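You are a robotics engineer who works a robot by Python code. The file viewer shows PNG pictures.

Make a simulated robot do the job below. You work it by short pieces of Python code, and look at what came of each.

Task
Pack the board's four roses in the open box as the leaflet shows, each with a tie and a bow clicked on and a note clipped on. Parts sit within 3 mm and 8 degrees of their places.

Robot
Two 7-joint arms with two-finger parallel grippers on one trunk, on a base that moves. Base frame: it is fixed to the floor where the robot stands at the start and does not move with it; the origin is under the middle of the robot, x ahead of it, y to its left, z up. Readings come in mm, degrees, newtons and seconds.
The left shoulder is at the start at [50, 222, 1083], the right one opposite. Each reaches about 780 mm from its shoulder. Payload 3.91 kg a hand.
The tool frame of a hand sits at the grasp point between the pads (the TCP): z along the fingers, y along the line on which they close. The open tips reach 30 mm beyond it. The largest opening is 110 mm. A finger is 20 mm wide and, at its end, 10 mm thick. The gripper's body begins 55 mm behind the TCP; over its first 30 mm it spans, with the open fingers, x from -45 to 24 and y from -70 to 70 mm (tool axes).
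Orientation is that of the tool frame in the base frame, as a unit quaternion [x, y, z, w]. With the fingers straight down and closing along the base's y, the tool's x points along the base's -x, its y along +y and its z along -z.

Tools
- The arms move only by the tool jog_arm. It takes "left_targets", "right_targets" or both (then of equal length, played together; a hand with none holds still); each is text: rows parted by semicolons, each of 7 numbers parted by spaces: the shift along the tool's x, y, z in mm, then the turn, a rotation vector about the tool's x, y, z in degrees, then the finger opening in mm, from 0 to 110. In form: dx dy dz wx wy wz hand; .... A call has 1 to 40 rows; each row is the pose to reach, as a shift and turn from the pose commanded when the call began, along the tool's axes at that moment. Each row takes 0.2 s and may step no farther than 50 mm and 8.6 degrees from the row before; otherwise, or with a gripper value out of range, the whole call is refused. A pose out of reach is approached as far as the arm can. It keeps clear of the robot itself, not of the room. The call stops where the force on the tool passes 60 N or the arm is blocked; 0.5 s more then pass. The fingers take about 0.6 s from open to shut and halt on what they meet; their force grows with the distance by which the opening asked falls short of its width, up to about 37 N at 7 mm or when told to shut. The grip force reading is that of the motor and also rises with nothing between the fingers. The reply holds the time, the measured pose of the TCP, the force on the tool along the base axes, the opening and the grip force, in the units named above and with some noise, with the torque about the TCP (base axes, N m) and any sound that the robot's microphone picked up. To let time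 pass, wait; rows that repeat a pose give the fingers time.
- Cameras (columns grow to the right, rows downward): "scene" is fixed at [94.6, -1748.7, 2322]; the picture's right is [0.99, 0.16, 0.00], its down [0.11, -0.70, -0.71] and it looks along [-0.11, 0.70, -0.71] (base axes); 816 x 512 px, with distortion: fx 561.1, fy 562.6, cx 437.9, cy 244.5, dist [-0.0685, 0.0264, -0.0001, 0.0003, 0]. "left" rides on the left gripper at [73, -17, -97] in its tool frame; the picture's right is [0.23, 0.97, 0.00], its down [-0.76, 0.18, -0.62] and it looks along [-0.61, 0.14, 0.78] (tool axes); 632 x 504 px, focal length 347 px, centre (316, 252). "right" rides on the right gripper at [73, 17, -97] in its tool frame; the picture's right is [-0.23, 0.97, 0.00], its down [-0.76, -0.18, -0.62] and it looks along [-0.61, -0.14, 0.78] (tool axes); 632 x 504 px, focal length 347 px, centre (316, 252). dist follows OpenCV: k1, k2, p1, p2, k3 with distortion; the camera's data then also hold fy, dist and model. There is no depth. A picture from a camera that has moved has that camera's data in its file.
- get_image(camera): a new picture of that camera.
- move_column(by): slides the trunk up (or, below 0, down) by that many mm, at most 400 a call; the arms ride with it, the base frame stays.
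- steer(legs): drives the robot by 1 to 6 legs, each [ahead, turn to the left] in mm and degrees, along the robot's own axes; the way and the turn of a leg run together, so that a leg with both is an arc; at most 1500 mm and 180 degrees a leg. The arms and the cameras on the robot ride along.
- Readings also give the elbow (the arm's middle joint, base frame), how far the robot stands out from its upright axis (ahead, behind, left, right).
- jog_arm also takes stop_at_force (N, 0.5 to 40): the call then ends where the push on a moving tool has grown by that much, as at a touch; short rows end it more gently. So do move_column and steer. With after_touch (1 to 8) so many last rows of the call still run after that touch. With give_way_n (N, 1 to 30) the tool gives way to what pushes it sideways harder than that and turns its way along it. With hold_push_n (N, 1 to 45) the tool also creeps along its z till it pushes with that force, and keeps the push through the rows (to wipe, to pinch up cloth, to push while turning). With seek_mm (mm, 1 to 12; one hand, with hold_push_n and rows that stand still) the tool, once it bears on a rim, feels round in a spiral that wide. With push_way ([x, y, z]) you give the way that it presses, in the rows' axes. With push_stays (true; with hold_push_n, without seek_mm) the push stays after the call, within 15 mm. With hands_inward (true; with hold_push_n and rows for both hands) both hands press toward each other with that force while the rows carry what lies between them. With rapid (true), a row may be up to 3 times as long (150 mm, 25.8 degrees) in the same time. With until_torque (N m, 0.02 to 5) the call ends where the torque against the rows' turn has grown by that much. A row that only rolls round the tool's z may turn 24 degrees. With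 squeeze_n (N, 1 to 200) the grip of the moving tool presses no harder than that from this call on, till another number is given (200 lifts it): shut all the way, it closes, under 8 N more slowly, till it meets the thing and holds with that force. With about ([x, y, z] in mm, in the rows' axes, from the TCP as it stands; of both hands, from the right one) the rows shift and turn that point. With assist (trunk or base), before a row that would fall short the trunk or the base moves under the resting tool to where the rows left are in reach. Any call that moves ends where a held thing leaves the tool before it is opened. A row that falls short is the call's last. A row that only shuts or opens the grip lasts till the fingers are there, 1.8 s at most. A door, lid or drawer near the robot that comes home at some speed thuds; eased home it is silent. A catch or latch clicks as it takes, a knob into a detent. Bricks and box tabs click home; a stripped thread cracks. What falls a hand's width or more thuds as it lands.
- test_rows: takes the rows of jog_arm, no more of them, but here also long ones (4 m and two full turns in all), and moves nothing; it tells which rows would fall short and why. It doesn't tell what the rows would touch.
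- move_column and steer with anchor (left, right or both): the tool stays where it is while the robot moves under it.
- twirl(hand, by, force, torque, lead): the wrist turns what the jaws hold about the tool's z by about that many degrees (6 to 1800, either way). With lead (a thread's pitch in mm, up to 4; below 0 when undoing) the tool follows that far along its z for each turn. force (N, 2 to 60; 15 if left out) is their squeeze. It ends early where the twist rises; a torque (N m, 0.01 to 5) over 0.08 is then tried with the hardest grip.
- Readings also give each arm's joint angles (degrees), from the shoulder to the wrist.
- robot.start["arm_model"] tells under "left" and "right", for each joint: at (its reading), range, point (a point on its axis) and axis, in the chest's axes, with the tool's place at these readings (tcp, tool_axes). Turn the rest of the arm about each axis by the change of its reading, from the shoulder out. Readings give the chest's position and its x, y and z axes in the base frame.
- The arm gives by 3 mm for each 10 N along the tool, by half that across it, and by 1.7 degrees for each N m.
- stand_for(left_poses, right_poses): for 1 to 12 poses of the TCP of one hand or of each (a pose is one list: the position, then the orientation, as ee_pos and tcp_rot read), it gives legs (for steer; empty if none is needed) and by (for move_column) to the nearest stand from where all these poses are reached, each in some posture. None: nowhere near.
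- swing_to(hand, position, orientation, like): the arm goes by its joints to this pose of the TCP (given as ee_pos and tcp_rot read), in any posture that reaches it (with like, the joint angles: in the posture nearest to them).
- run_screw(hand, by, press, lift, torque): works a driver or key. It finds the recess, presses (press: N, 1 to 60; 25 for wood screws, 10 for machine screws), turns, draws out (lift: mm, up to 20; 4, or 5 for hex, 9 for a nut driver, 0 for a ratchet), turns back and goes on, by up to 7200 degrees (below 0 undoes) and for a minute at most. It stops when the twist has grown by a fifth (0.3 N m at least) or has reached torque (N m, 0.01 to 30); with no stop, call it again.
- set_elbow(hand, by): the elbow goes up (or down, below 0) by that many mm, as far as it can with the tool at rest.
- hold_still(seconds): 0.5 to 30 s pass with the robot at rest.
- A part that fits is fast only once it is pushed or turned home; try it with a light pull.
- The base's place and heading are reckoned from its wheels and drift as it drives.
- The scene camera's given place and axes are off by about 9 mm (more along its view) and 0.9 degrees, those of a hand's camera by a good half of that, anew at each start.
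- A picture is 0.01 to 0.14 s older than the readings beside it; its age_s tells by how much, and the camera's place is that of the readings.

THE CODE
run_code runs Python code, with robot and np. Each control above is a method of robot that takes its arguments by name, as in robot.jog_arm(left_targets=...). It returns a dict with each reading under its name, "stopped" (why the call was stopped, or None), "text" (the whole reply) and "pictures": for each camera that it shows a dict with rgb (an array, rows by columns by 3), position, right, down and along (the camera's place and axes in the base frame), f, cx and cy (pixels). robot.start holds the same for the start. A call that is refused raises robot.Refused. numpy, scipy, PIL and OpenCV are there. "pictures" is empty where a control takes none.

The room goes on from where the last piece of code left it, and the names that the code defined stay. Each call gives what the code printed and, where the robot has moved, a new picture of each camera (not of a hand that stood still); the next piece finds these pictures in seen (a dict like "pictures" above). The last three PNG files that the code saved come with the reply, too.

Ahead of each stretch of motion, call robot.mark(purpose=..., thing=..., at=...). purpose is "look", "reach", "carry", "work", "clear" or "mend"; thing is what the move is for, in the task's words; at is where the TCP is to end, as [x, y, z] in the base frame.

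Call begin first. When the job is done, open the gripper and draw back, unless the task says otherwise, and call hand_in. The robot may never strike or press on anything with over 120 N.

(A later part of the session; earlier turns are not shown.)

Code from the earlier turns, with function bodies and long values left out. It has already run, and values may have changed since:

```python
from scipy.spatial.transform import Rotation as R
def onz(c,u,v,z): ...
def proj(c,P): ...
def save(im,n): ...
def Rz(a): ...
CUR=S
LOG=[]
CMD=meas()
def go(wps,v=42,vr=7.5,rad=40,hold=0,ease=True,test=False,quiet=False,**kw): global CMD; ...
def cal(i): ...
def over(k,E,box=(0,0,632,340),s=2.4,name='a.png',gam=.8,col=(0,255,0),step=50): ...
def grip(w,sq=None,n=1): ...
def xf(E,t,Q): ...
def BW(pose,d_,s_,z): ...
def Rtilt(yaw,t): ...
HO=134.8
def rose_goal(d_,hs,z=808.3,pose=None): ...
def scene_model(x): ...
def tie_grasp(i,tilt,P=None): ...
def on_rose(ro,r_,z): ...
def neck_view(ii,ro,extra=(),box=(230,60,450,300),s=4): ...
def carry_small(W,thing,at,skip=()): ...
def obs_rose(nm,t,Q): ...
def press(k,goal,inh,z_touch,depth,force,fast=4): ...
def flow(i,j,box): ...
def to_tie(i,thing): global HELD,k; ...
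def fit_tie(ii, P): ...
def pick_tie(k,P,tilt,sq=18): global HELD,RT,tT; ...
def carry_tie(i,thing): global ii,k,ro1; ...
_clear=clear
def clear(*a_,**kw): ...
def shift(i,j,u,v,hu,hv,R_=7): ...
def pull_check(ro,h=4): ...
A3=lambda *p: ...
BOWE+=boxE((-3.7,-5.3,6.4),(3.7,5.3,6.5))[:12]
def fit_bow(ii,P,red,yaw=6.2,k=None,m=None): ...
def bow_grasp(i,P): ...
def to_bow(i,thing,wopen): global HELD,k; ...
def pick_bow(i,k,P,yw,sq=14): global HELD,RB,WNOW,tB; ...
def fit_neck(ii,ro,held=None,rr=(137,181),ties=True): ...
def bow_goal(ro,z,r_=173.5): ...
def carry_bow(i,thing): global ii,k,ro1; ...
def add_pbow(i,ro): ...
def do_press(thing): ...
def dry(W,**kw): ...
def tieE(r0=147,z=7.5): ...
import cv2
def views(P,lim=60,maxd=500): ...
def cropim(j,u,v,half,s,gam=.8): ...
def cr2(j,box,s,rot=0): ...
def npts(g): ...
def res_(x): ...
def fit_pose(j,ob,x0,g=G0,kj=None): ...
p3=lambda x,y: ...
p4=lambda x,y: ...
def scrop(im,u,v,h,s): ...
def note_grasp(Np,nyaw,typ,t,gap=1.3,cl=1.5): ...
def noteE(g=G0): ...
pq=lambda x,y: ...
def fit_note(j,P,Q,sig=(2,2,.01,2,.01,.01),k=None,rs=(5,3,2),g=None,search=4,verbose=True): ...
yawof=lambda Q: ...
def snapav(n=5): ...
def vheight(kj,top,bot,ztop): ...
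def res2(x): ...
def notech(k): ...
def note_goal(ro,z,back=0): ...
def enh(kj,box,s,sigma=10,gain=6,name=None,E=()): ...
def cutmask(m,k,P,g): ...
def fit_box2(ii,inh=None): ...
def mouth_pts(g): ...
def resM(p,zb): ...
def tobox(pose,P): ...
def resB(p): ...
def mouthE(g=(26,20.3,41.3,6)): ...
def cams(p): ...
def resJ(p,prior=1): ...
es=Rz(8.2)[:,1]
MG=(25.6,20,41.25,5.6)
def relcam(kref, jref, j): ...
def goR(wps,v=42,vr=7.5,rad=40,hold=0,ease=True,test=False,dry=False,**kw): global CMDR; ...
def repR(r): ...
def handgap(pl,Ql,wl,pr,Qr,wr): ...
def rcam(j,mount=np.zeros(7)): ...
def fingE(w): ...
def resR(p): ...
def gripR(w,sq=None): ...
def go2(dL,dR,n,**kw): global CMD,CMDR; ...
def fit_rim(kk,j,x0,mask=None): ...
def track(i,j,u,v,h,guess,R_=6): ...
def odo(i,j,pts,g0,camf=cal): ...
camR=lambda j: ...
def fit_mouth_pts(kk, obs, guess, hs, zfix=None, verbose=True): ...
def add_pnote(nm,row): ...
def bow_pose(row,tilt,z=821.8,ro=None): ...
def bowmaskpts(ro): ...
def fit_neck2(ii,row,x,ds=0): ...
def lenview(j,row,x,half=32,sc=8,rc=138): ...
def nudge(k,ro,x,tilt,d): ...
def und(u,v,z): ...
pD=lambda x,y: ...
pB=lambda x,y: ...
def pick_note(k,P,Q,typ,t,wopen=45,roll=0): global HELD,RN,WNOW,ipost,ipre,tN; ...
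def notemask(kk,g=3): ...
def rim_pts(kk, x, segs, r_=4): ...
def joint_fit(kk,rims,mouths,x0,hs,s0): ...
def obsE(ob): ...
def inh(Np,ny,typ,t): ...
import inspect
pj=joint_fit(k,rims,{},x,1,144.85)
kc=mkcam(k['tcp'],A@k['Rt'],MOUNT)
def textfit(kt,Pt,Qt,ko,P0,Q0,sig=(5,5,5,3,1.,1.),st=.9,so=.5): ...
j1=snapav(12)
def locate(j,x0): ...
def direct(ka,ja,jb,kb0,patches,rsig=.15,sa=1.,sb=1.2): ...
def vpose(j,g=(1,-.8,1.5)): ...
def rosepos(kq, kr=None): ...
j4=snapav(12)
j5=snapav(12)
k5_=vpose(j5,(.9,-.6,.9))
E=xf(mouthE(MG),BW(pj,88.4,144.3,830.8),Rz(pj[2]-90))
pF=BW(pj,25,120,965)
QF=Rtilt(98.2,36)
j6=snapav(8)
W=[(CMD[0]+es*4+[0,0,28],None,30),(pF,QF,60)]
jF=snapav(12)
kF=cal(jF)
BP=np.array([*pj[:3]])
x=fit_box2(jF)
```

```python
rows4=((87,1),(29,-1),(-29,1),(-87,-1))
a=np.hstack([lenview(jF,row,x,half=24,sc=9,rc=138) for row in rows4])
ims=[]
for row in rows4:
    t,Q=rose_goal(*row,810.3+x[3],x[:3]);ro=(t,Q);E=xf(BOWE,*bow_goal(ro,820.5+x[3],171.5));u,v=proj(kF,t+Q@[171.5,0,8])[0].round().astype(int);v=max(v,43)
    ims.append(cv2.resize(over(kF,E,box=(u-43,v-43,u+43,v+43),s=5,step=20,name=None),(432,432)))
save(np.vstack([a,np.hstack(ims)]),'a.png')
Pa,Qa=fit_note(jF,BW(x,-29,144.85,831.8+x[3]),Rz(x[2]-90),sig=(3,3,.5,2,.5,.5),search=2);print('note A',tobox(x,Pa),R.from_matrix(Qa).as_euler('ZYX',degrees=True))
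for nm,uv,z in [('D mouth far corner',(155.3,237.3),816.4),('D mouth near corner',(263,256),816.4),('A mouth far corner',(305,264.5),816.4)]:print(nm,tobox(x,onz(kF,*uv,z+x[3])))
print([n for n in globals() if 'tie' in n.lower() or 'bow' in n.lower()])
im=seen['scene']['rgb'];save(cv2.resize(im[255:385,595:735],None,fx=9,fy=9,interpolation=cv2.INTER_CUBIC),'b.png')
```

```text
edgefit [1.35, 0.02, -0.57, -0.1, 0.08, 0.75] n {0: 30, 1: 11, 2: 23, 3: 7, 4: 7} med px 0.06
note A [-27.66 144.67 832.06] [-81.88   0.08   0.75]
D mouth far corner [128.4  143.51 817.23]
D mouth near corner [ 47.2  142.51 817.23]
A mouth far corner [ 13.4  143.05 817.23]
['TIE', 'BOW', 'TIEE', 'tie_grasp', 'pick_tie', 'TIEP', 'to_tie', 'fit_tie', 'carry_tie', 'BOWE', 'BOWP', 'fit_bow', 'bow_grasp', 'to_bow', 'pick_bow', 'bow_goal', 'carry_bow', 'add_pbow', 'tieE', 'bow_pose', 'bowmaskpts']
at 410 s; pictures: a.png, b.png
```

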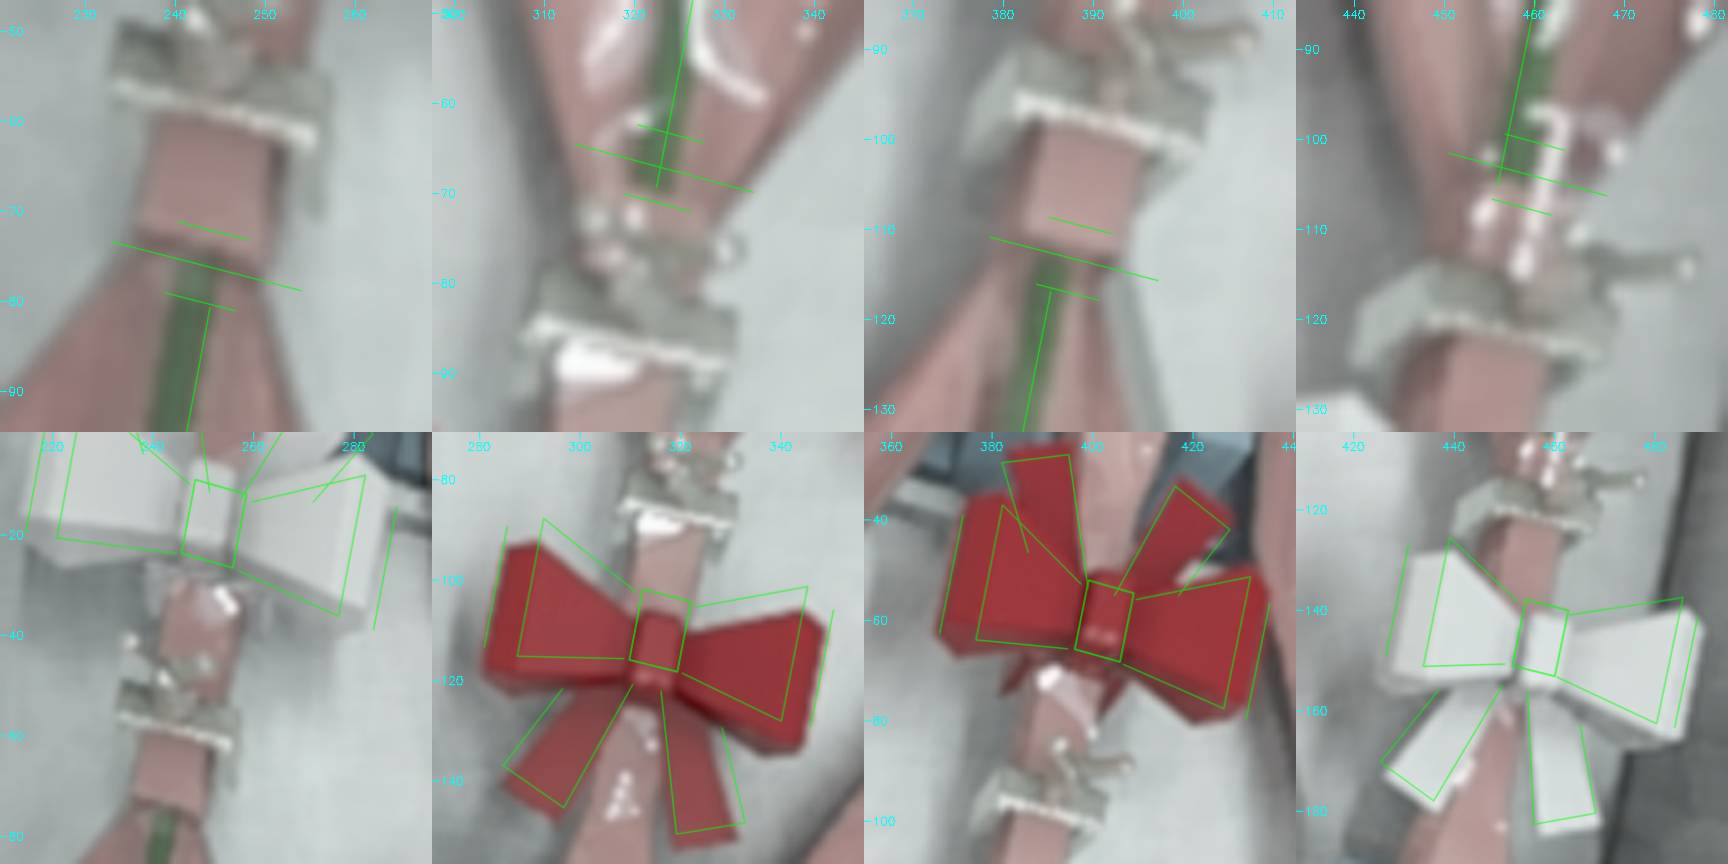

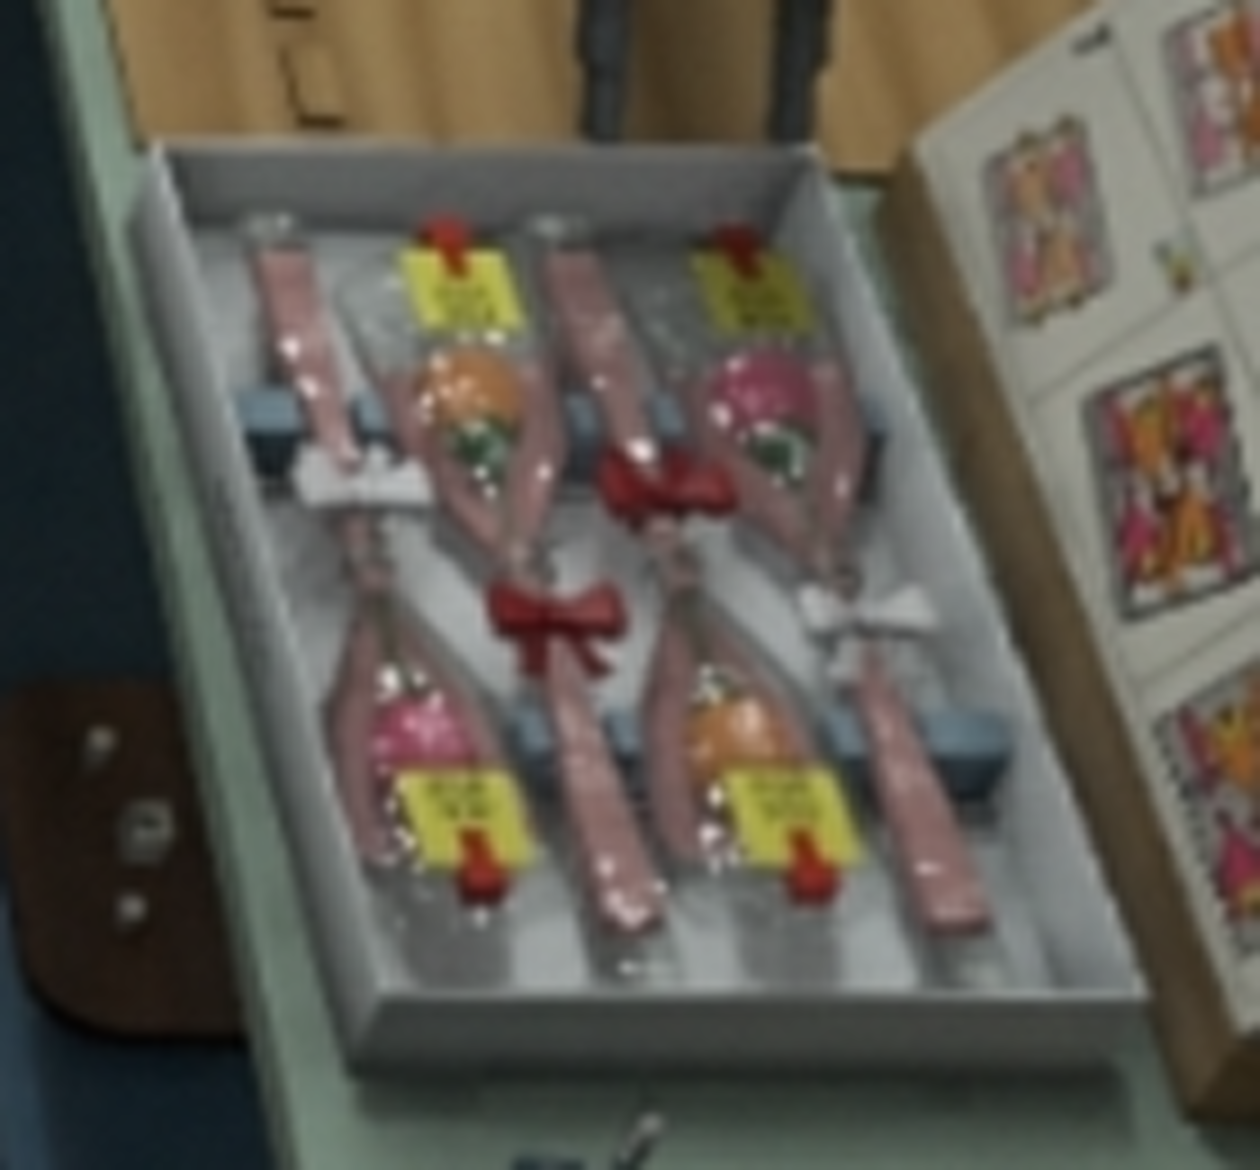

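```python
for j in range(120,136):
    c=LOG[j].get('cmd');print(j,None if c is None else (c[0].round(1),round(yawof(c[1]),1),c[1][:,2].round(2)),LOG[j].get('w'))
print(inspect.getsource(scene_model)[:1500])
save(np.vstack([np.hstack([LOG[j]['rgb'][:330] for j in js]) for js in((126,127,128),(132,133,134))]),'a.png')
```

```text
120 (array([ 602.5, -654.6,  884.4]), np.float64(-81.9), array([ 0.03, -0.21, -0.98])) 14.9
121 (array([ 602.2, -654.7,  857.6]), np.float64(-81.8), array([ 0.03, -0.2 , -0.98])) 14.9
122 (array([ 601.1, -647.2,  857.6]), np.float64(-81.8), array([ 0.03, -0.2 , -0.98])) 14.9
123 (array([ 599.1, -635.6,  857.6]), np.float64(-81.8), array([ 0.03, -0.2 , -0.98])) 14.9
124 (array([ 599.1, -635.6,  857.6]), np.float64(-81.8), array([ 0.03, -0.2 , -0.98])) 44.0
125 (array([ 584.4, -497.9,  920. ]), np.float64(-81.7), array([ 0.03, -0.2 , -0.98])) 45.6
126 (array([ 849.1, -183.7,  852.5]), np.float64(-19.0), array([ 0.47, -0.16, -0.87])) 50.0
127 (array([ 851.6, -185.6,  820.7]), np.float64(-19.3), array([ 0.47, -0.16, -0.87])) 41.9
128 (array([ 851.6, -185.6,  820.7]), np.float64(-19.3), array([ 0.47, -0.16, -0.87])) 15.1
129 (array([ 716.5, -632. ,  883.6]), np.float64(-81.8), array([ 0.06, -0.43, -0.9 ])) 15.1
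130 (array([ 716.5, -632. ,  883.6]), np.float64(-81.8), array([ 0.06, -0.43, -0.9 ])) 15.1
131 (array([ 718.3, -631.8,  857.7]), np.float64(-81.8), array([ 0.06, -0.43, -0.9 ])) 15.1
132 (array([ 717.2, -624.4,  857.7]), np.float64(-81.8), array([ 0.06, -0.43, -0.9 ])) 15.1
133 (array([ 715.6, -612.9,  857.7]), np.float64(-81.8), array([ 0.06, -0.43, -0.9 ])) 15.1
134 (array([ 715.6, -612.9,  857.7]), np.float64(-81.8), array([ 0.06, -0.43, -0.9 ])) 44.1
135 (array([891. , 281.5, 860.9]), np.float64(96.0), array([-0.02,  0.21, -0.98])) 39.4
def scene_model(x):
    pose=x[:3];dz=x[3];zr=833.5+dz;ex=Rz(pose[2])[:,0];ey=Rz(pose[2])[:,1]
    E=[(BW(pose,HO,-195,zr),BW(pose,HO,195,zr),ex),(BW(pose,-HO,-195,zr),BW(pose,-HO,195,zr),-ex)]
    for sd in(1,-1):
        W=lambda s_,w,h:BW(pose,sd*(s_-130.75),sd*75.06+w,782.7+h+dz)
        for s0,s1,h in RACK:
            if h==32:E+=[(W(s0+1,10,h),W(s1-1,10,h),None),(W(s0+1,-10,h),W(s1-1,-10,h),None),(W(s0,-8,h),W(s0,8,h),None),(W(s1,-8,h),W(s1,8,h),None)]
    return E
at 410 s; pictures: a.png
```

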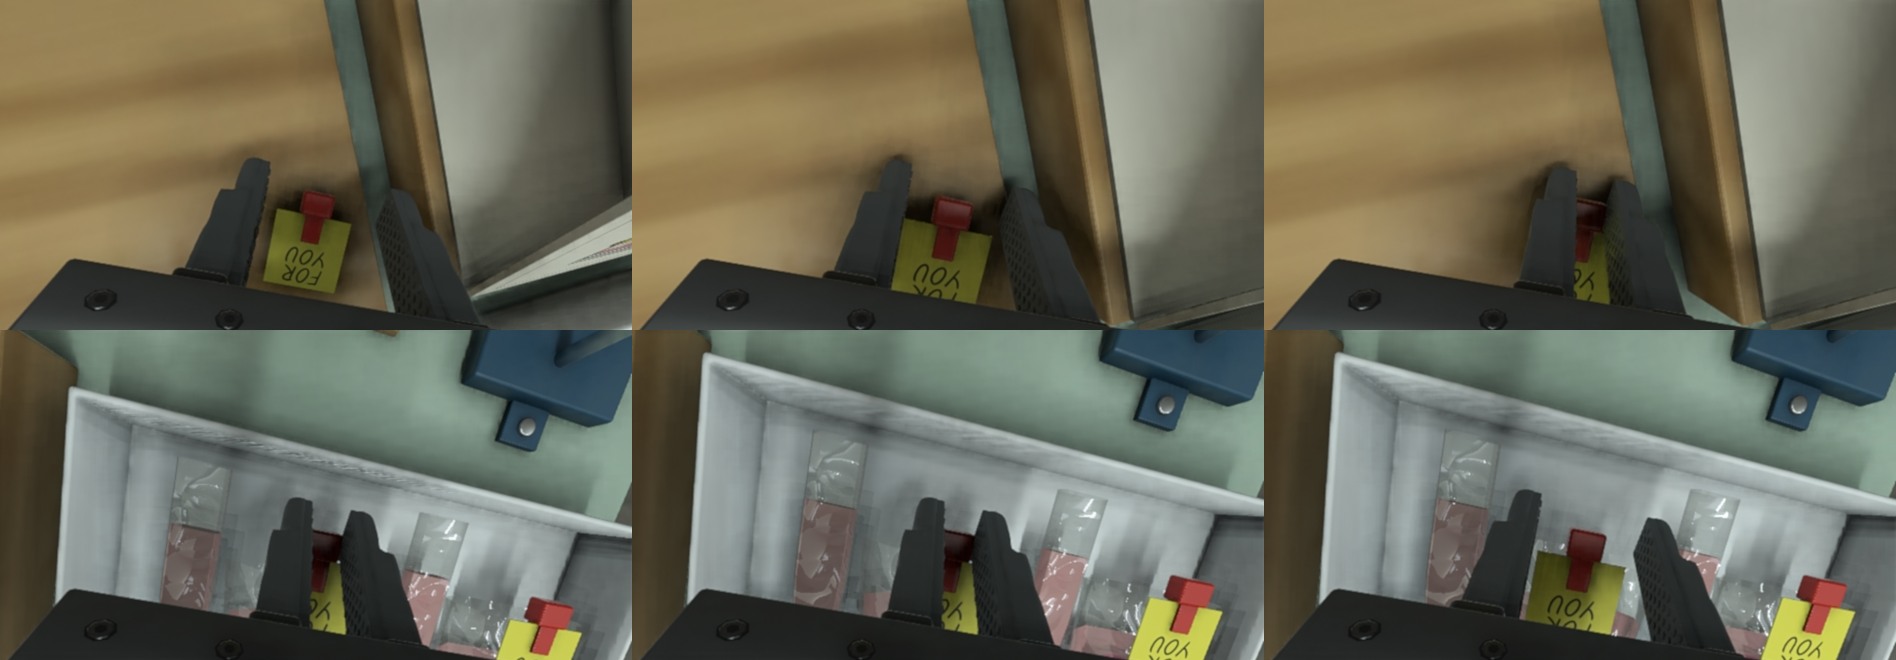

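```python
kq=cal(134);x0=np.r_[663,-473,8.2,0]
rims=rim_pts(kq,x0,[(1,-199.5,-110,130),(0,HO,-195,-120)],r_=6);pq=joint_fit(kq,rims,{},x0,-1,-145);print(len(rims))
for nm,d_ in(('C',30),('B',-87.5)):
    for zz in(831.3,832.5):
        Pa,Qa=fit_note(134,BW(pq,d_,-144.5,zz+pq[3]),Rz(pq[2]+90),sig=(3,3,.05,2,.3,.3),search=3,verbose=False);print(nm,tobox(pq,Pa),round(yawof(Qa),1))
# tails
def tailE(row,p,off=0):
    t,Q=rose_goal(*row,810.3+p[3],p[:3]);t=t+Q[:,0]*off;return xf([(A3(299.7,-10,8),A3(299.7,10,8)),(A3(329.3,-10,8.5),A3(329.3,10,8.5))],t,Q)
a=enh(kc,(385,115,485,215),7,sigma=12,gain=5,E=tailE((29,-1),pj));b=enh(k5_,(385,190,485,290),7,sigma=12,gain=5,E=tailE((29,-1),pj))
c=enh(kq,(150,85,250,185),7,sigma=12,gain=5,E=tailE((87,1),pq));d=enh(kq,(390,140,490,240),7,sigma=12,gain=5,E=tailE((-29,1),pq))
save(np.vstack([np.hstack([a,b]),np.hstack([c,d])]),'a.png')
print(tobox(pj,kc['position']),tobox(pj,k5_['position']),tobox(pq,kq['position']),tobox(x,kF['position']))
```

```text
fit [ 663.67 -473.26    8.12    0.1     0.02    0.04] sd dz 1.16 rms 0.13
23
C [  30.6  -143.47  831.38] 97.8
C [  30.6  -143.68  832.59] 97.5
B [ -87.12 -145.21  831.4 ] 98.5
B [ -86.04 -145.36  832.6 ] 98.5
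[112.92 156.38 999.72] [114.07 120.08 975.17] [  52.37 -164.88  980.78] [  46.08  123.39 1091.48]
at 410 s; pictures: a.png
```

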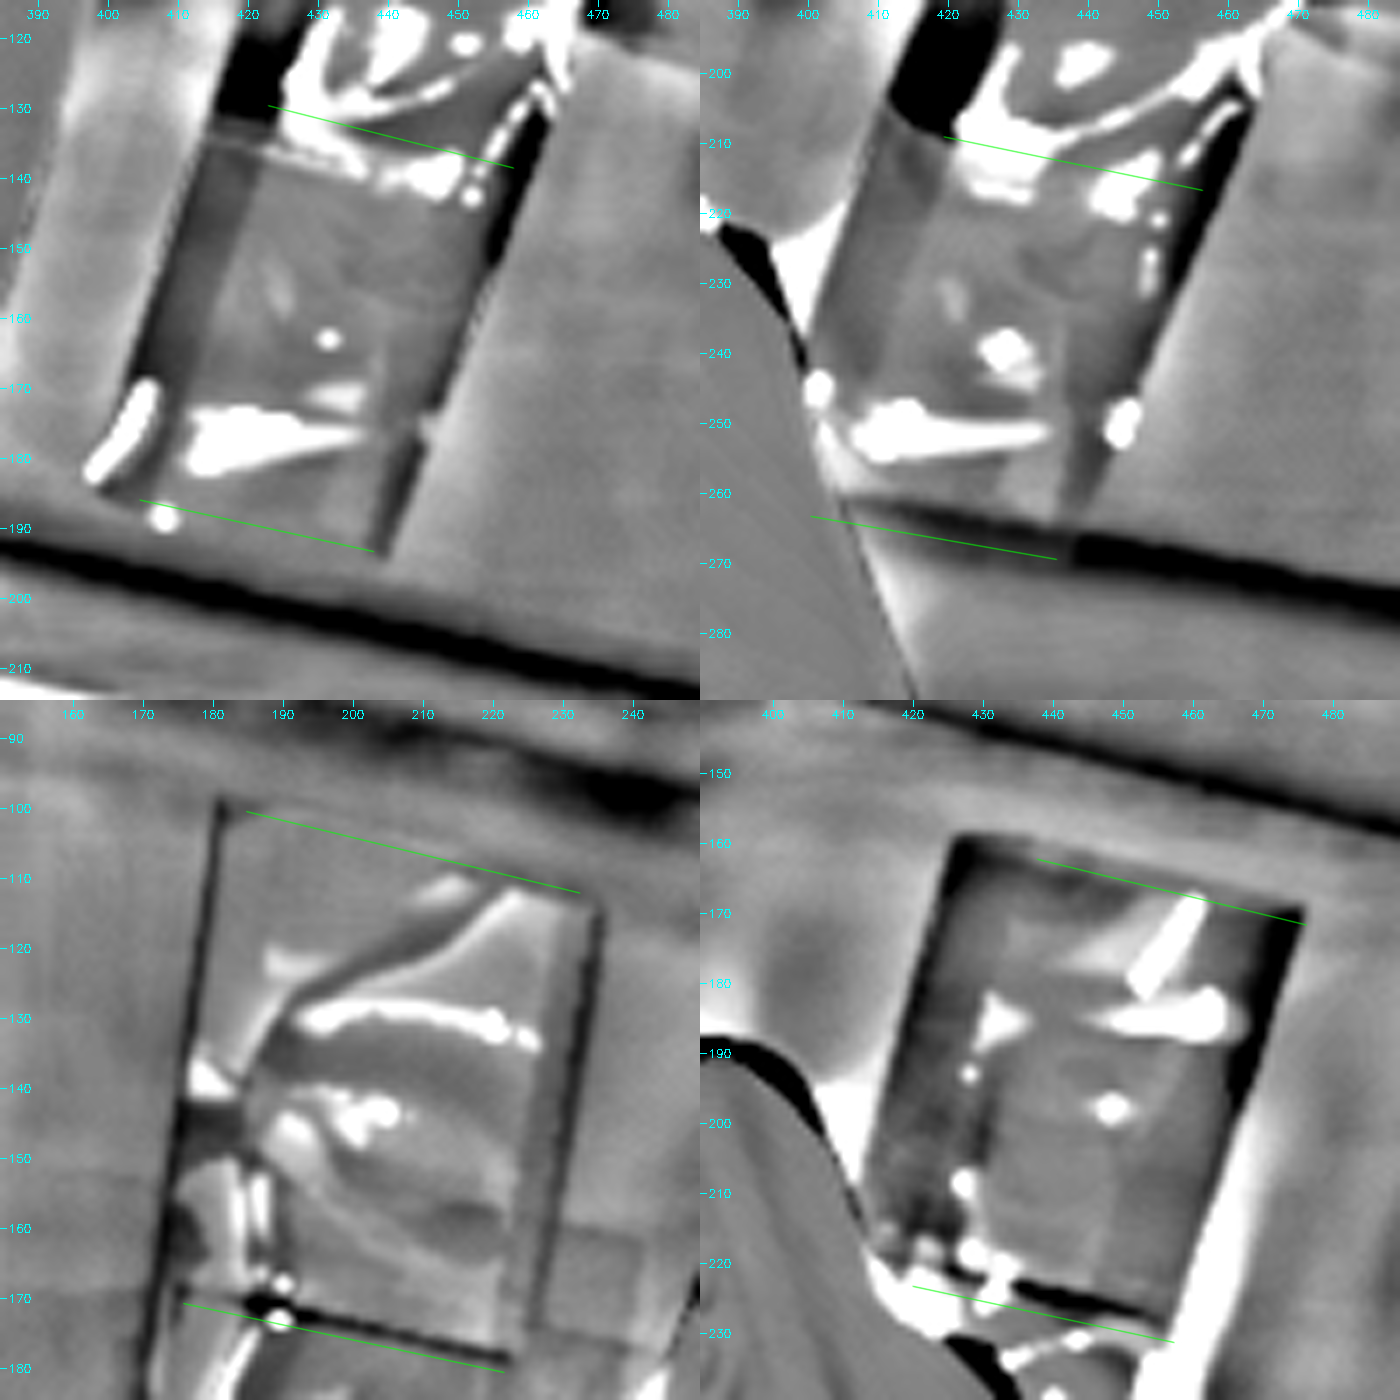

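```python
a=cv2.resize(LOG[2]['rgb'],None,fx=2.2,fy=2.2,interpolation=cv2.INTER_CUBIC);save(a,'a.png')
im=seen['scene']['rgb'];save(cv2.resize(im[160:480,560:816],None,fx=4.5,fy=4.5,interpolation=cv2.INTER_CUBIC),'b.png')
im0=robot.start['pictures']['scene']['rgb'];save(cv2.resize(im0[160:480,560:816],None,fx=4.5,fy=4.5,interpolation=cv2.INTER_CUBIC),'c.png')
print(CUR['left_width'],CUR['right_width'])
```

```text
59.9 60.1
at 410 s; pictures: a.png, b.png, c.png
```

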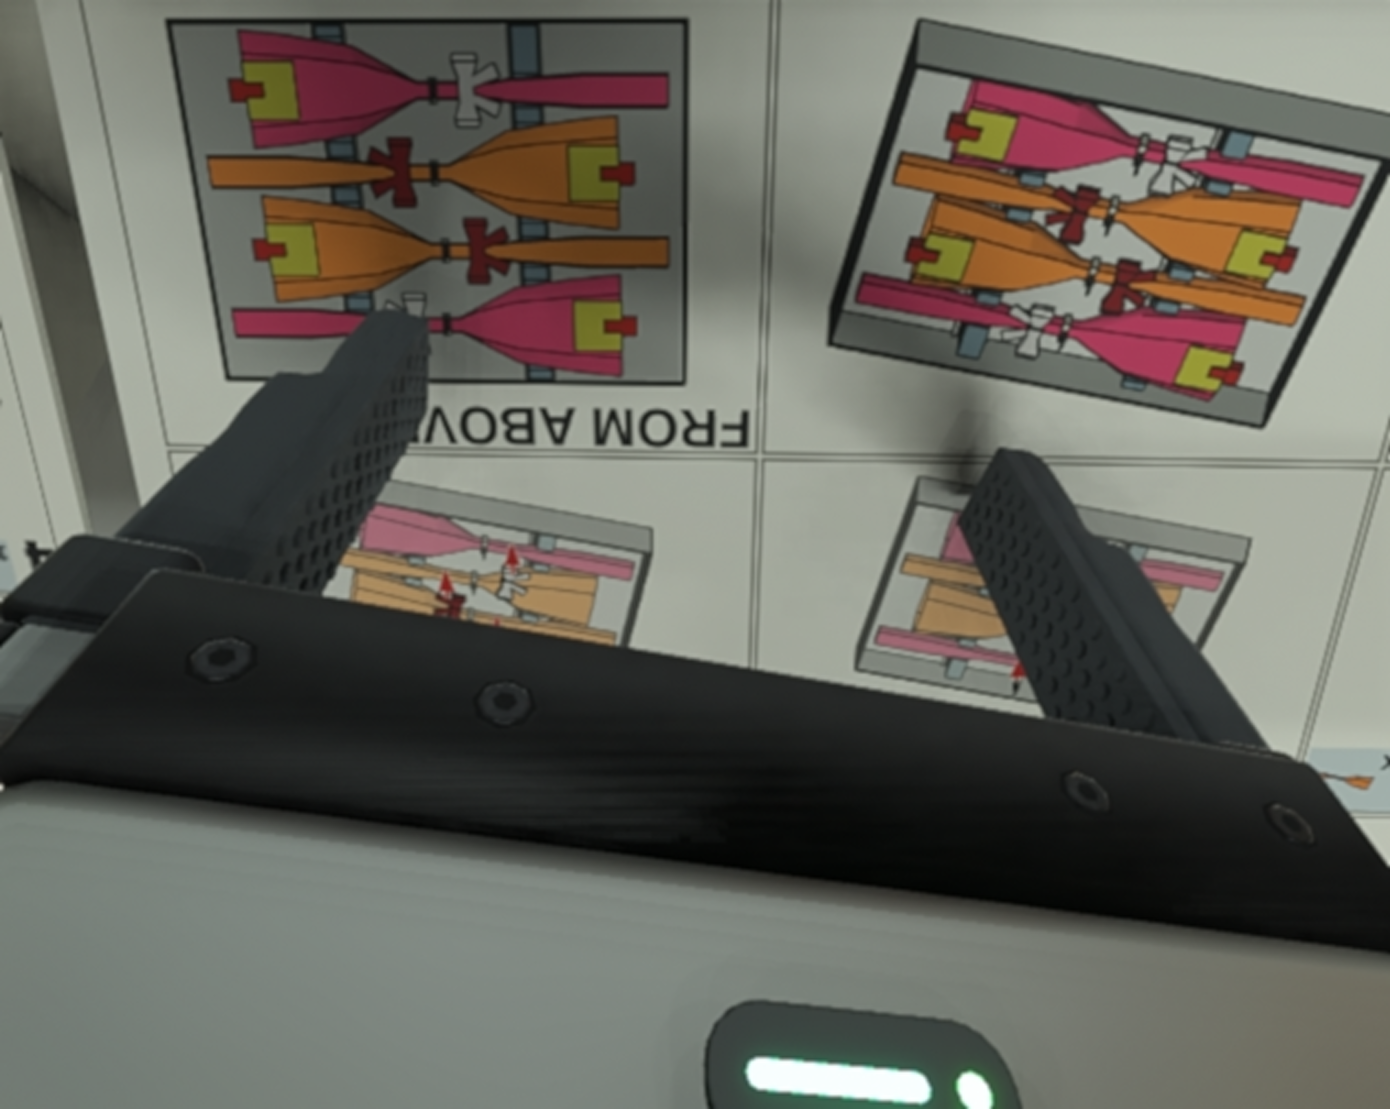

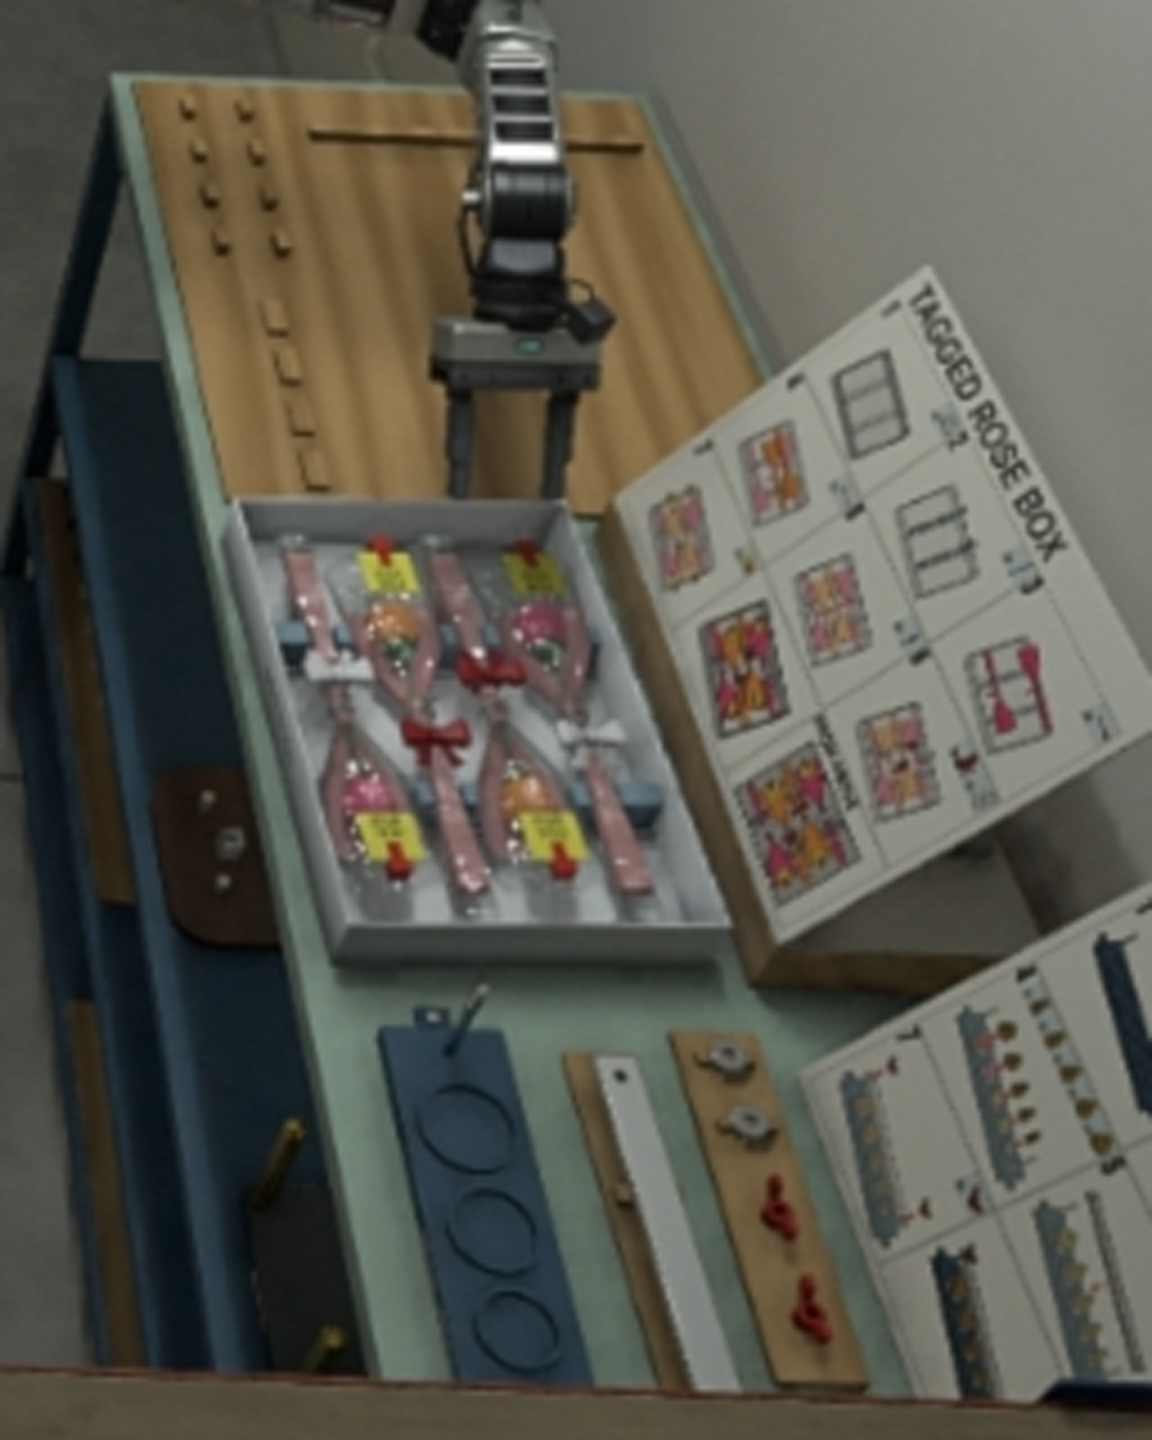

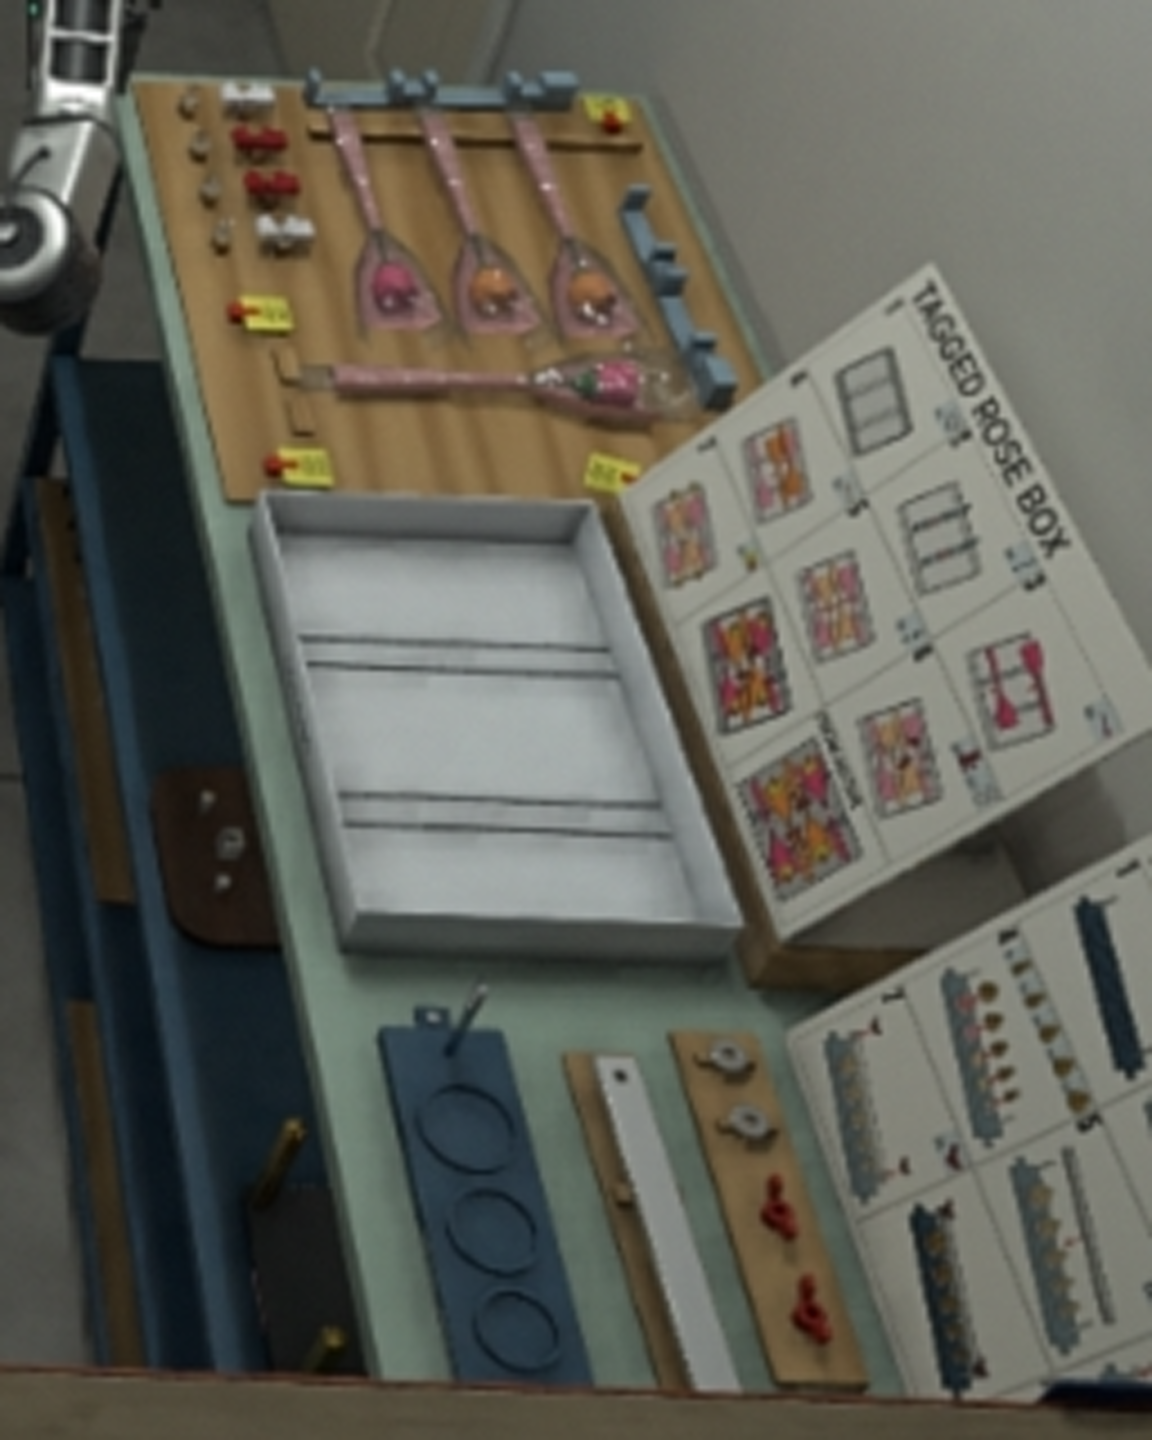

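```python
pE=np.array([560,-270,1020.])
robot.mark(purpose='clear',thing='packed box',at=pE.tolist())
r=go([(pE,None,None)],test=True)
im=robot.get_image(camera='scene')['pictures']['scene']['rgb'];save(cv2.resize(im[255:385,595:735],None,fx=7,fy=7,interpolation=cv2.INTER_CUBIC),'b.png')
```

```text
t 411.5 stop None | p [ 559.9 -270.2 1021.2] yaw 98.2 z [0.089, -0.58, -0.809] | F [0.0, 0.7, -0.2] T [0.03, -0.01, -0.01] w 59.9 g 0.0 | q [90.4, 83.8, -73.4, 121.2, -104.3, 76.8, 40.3] elb [674.7, 83.8, 1098.1] base [152.9, 130.0, -83.9]
    left joints allow a turn about the tool's z of: [210.0, -130.0] / stops so far: 1
    cmd [ 560. -270. 1020.] meas-cmd [0.2  0.29 0.93] [-0.01, -0.23, 0.14]
at 412 s; pictures: scene, left, b.png
```

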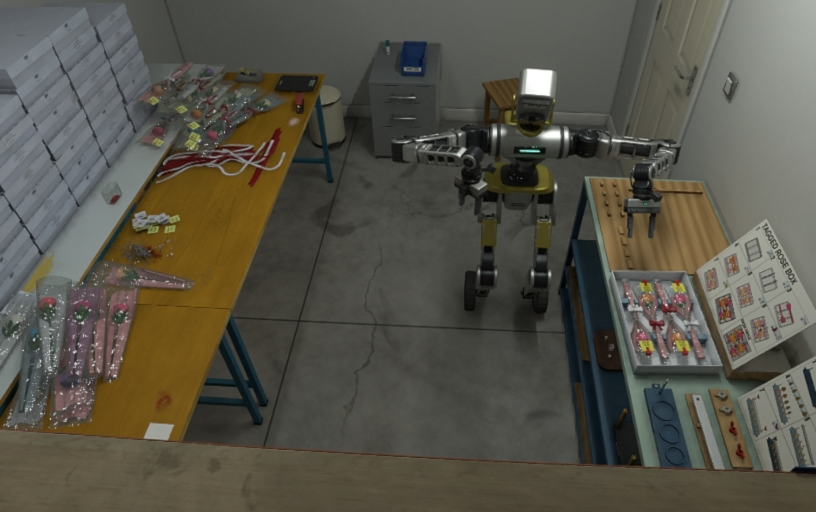

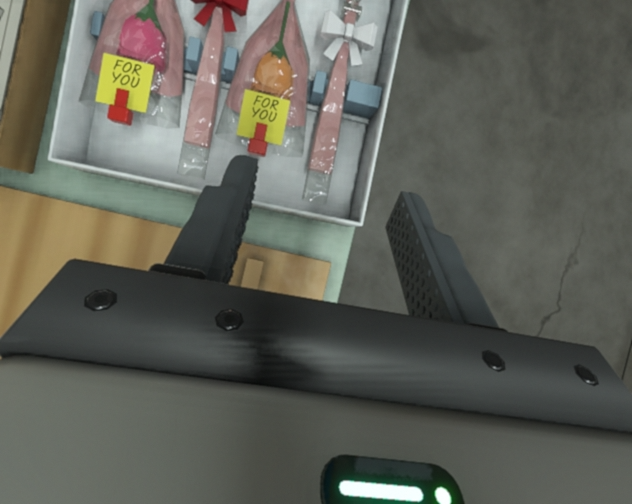

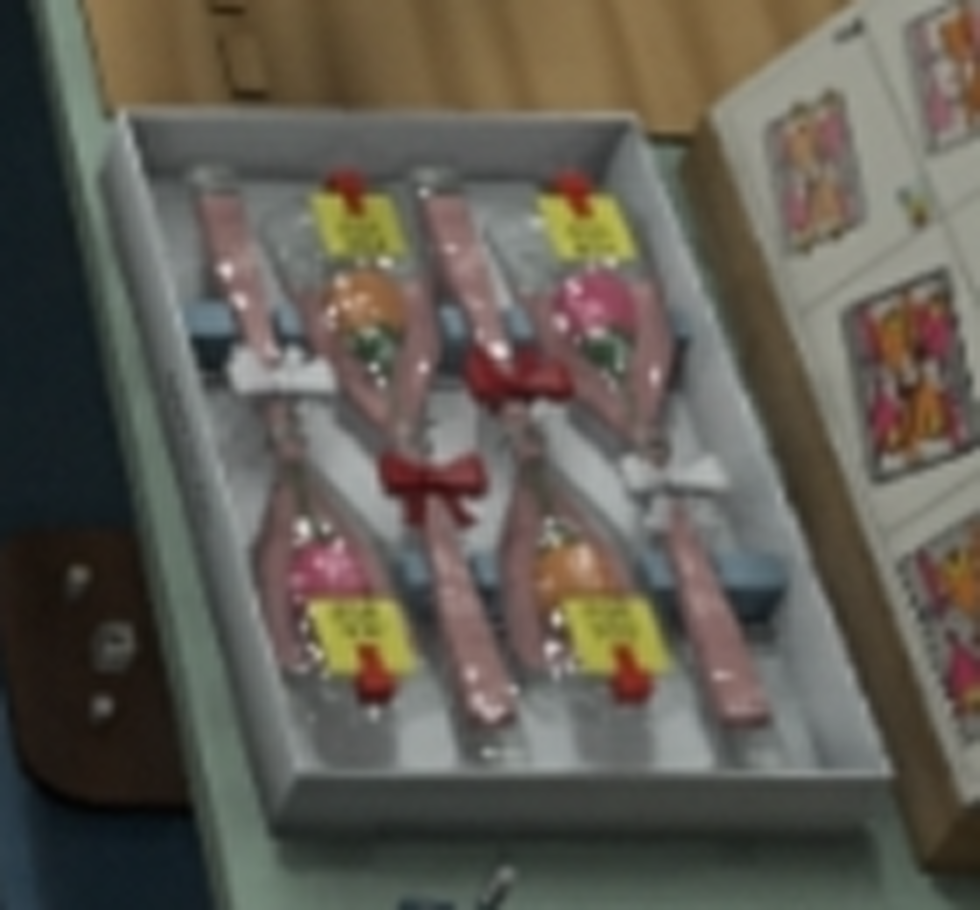

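Request:
hand_in()

```text
Handed in.
```

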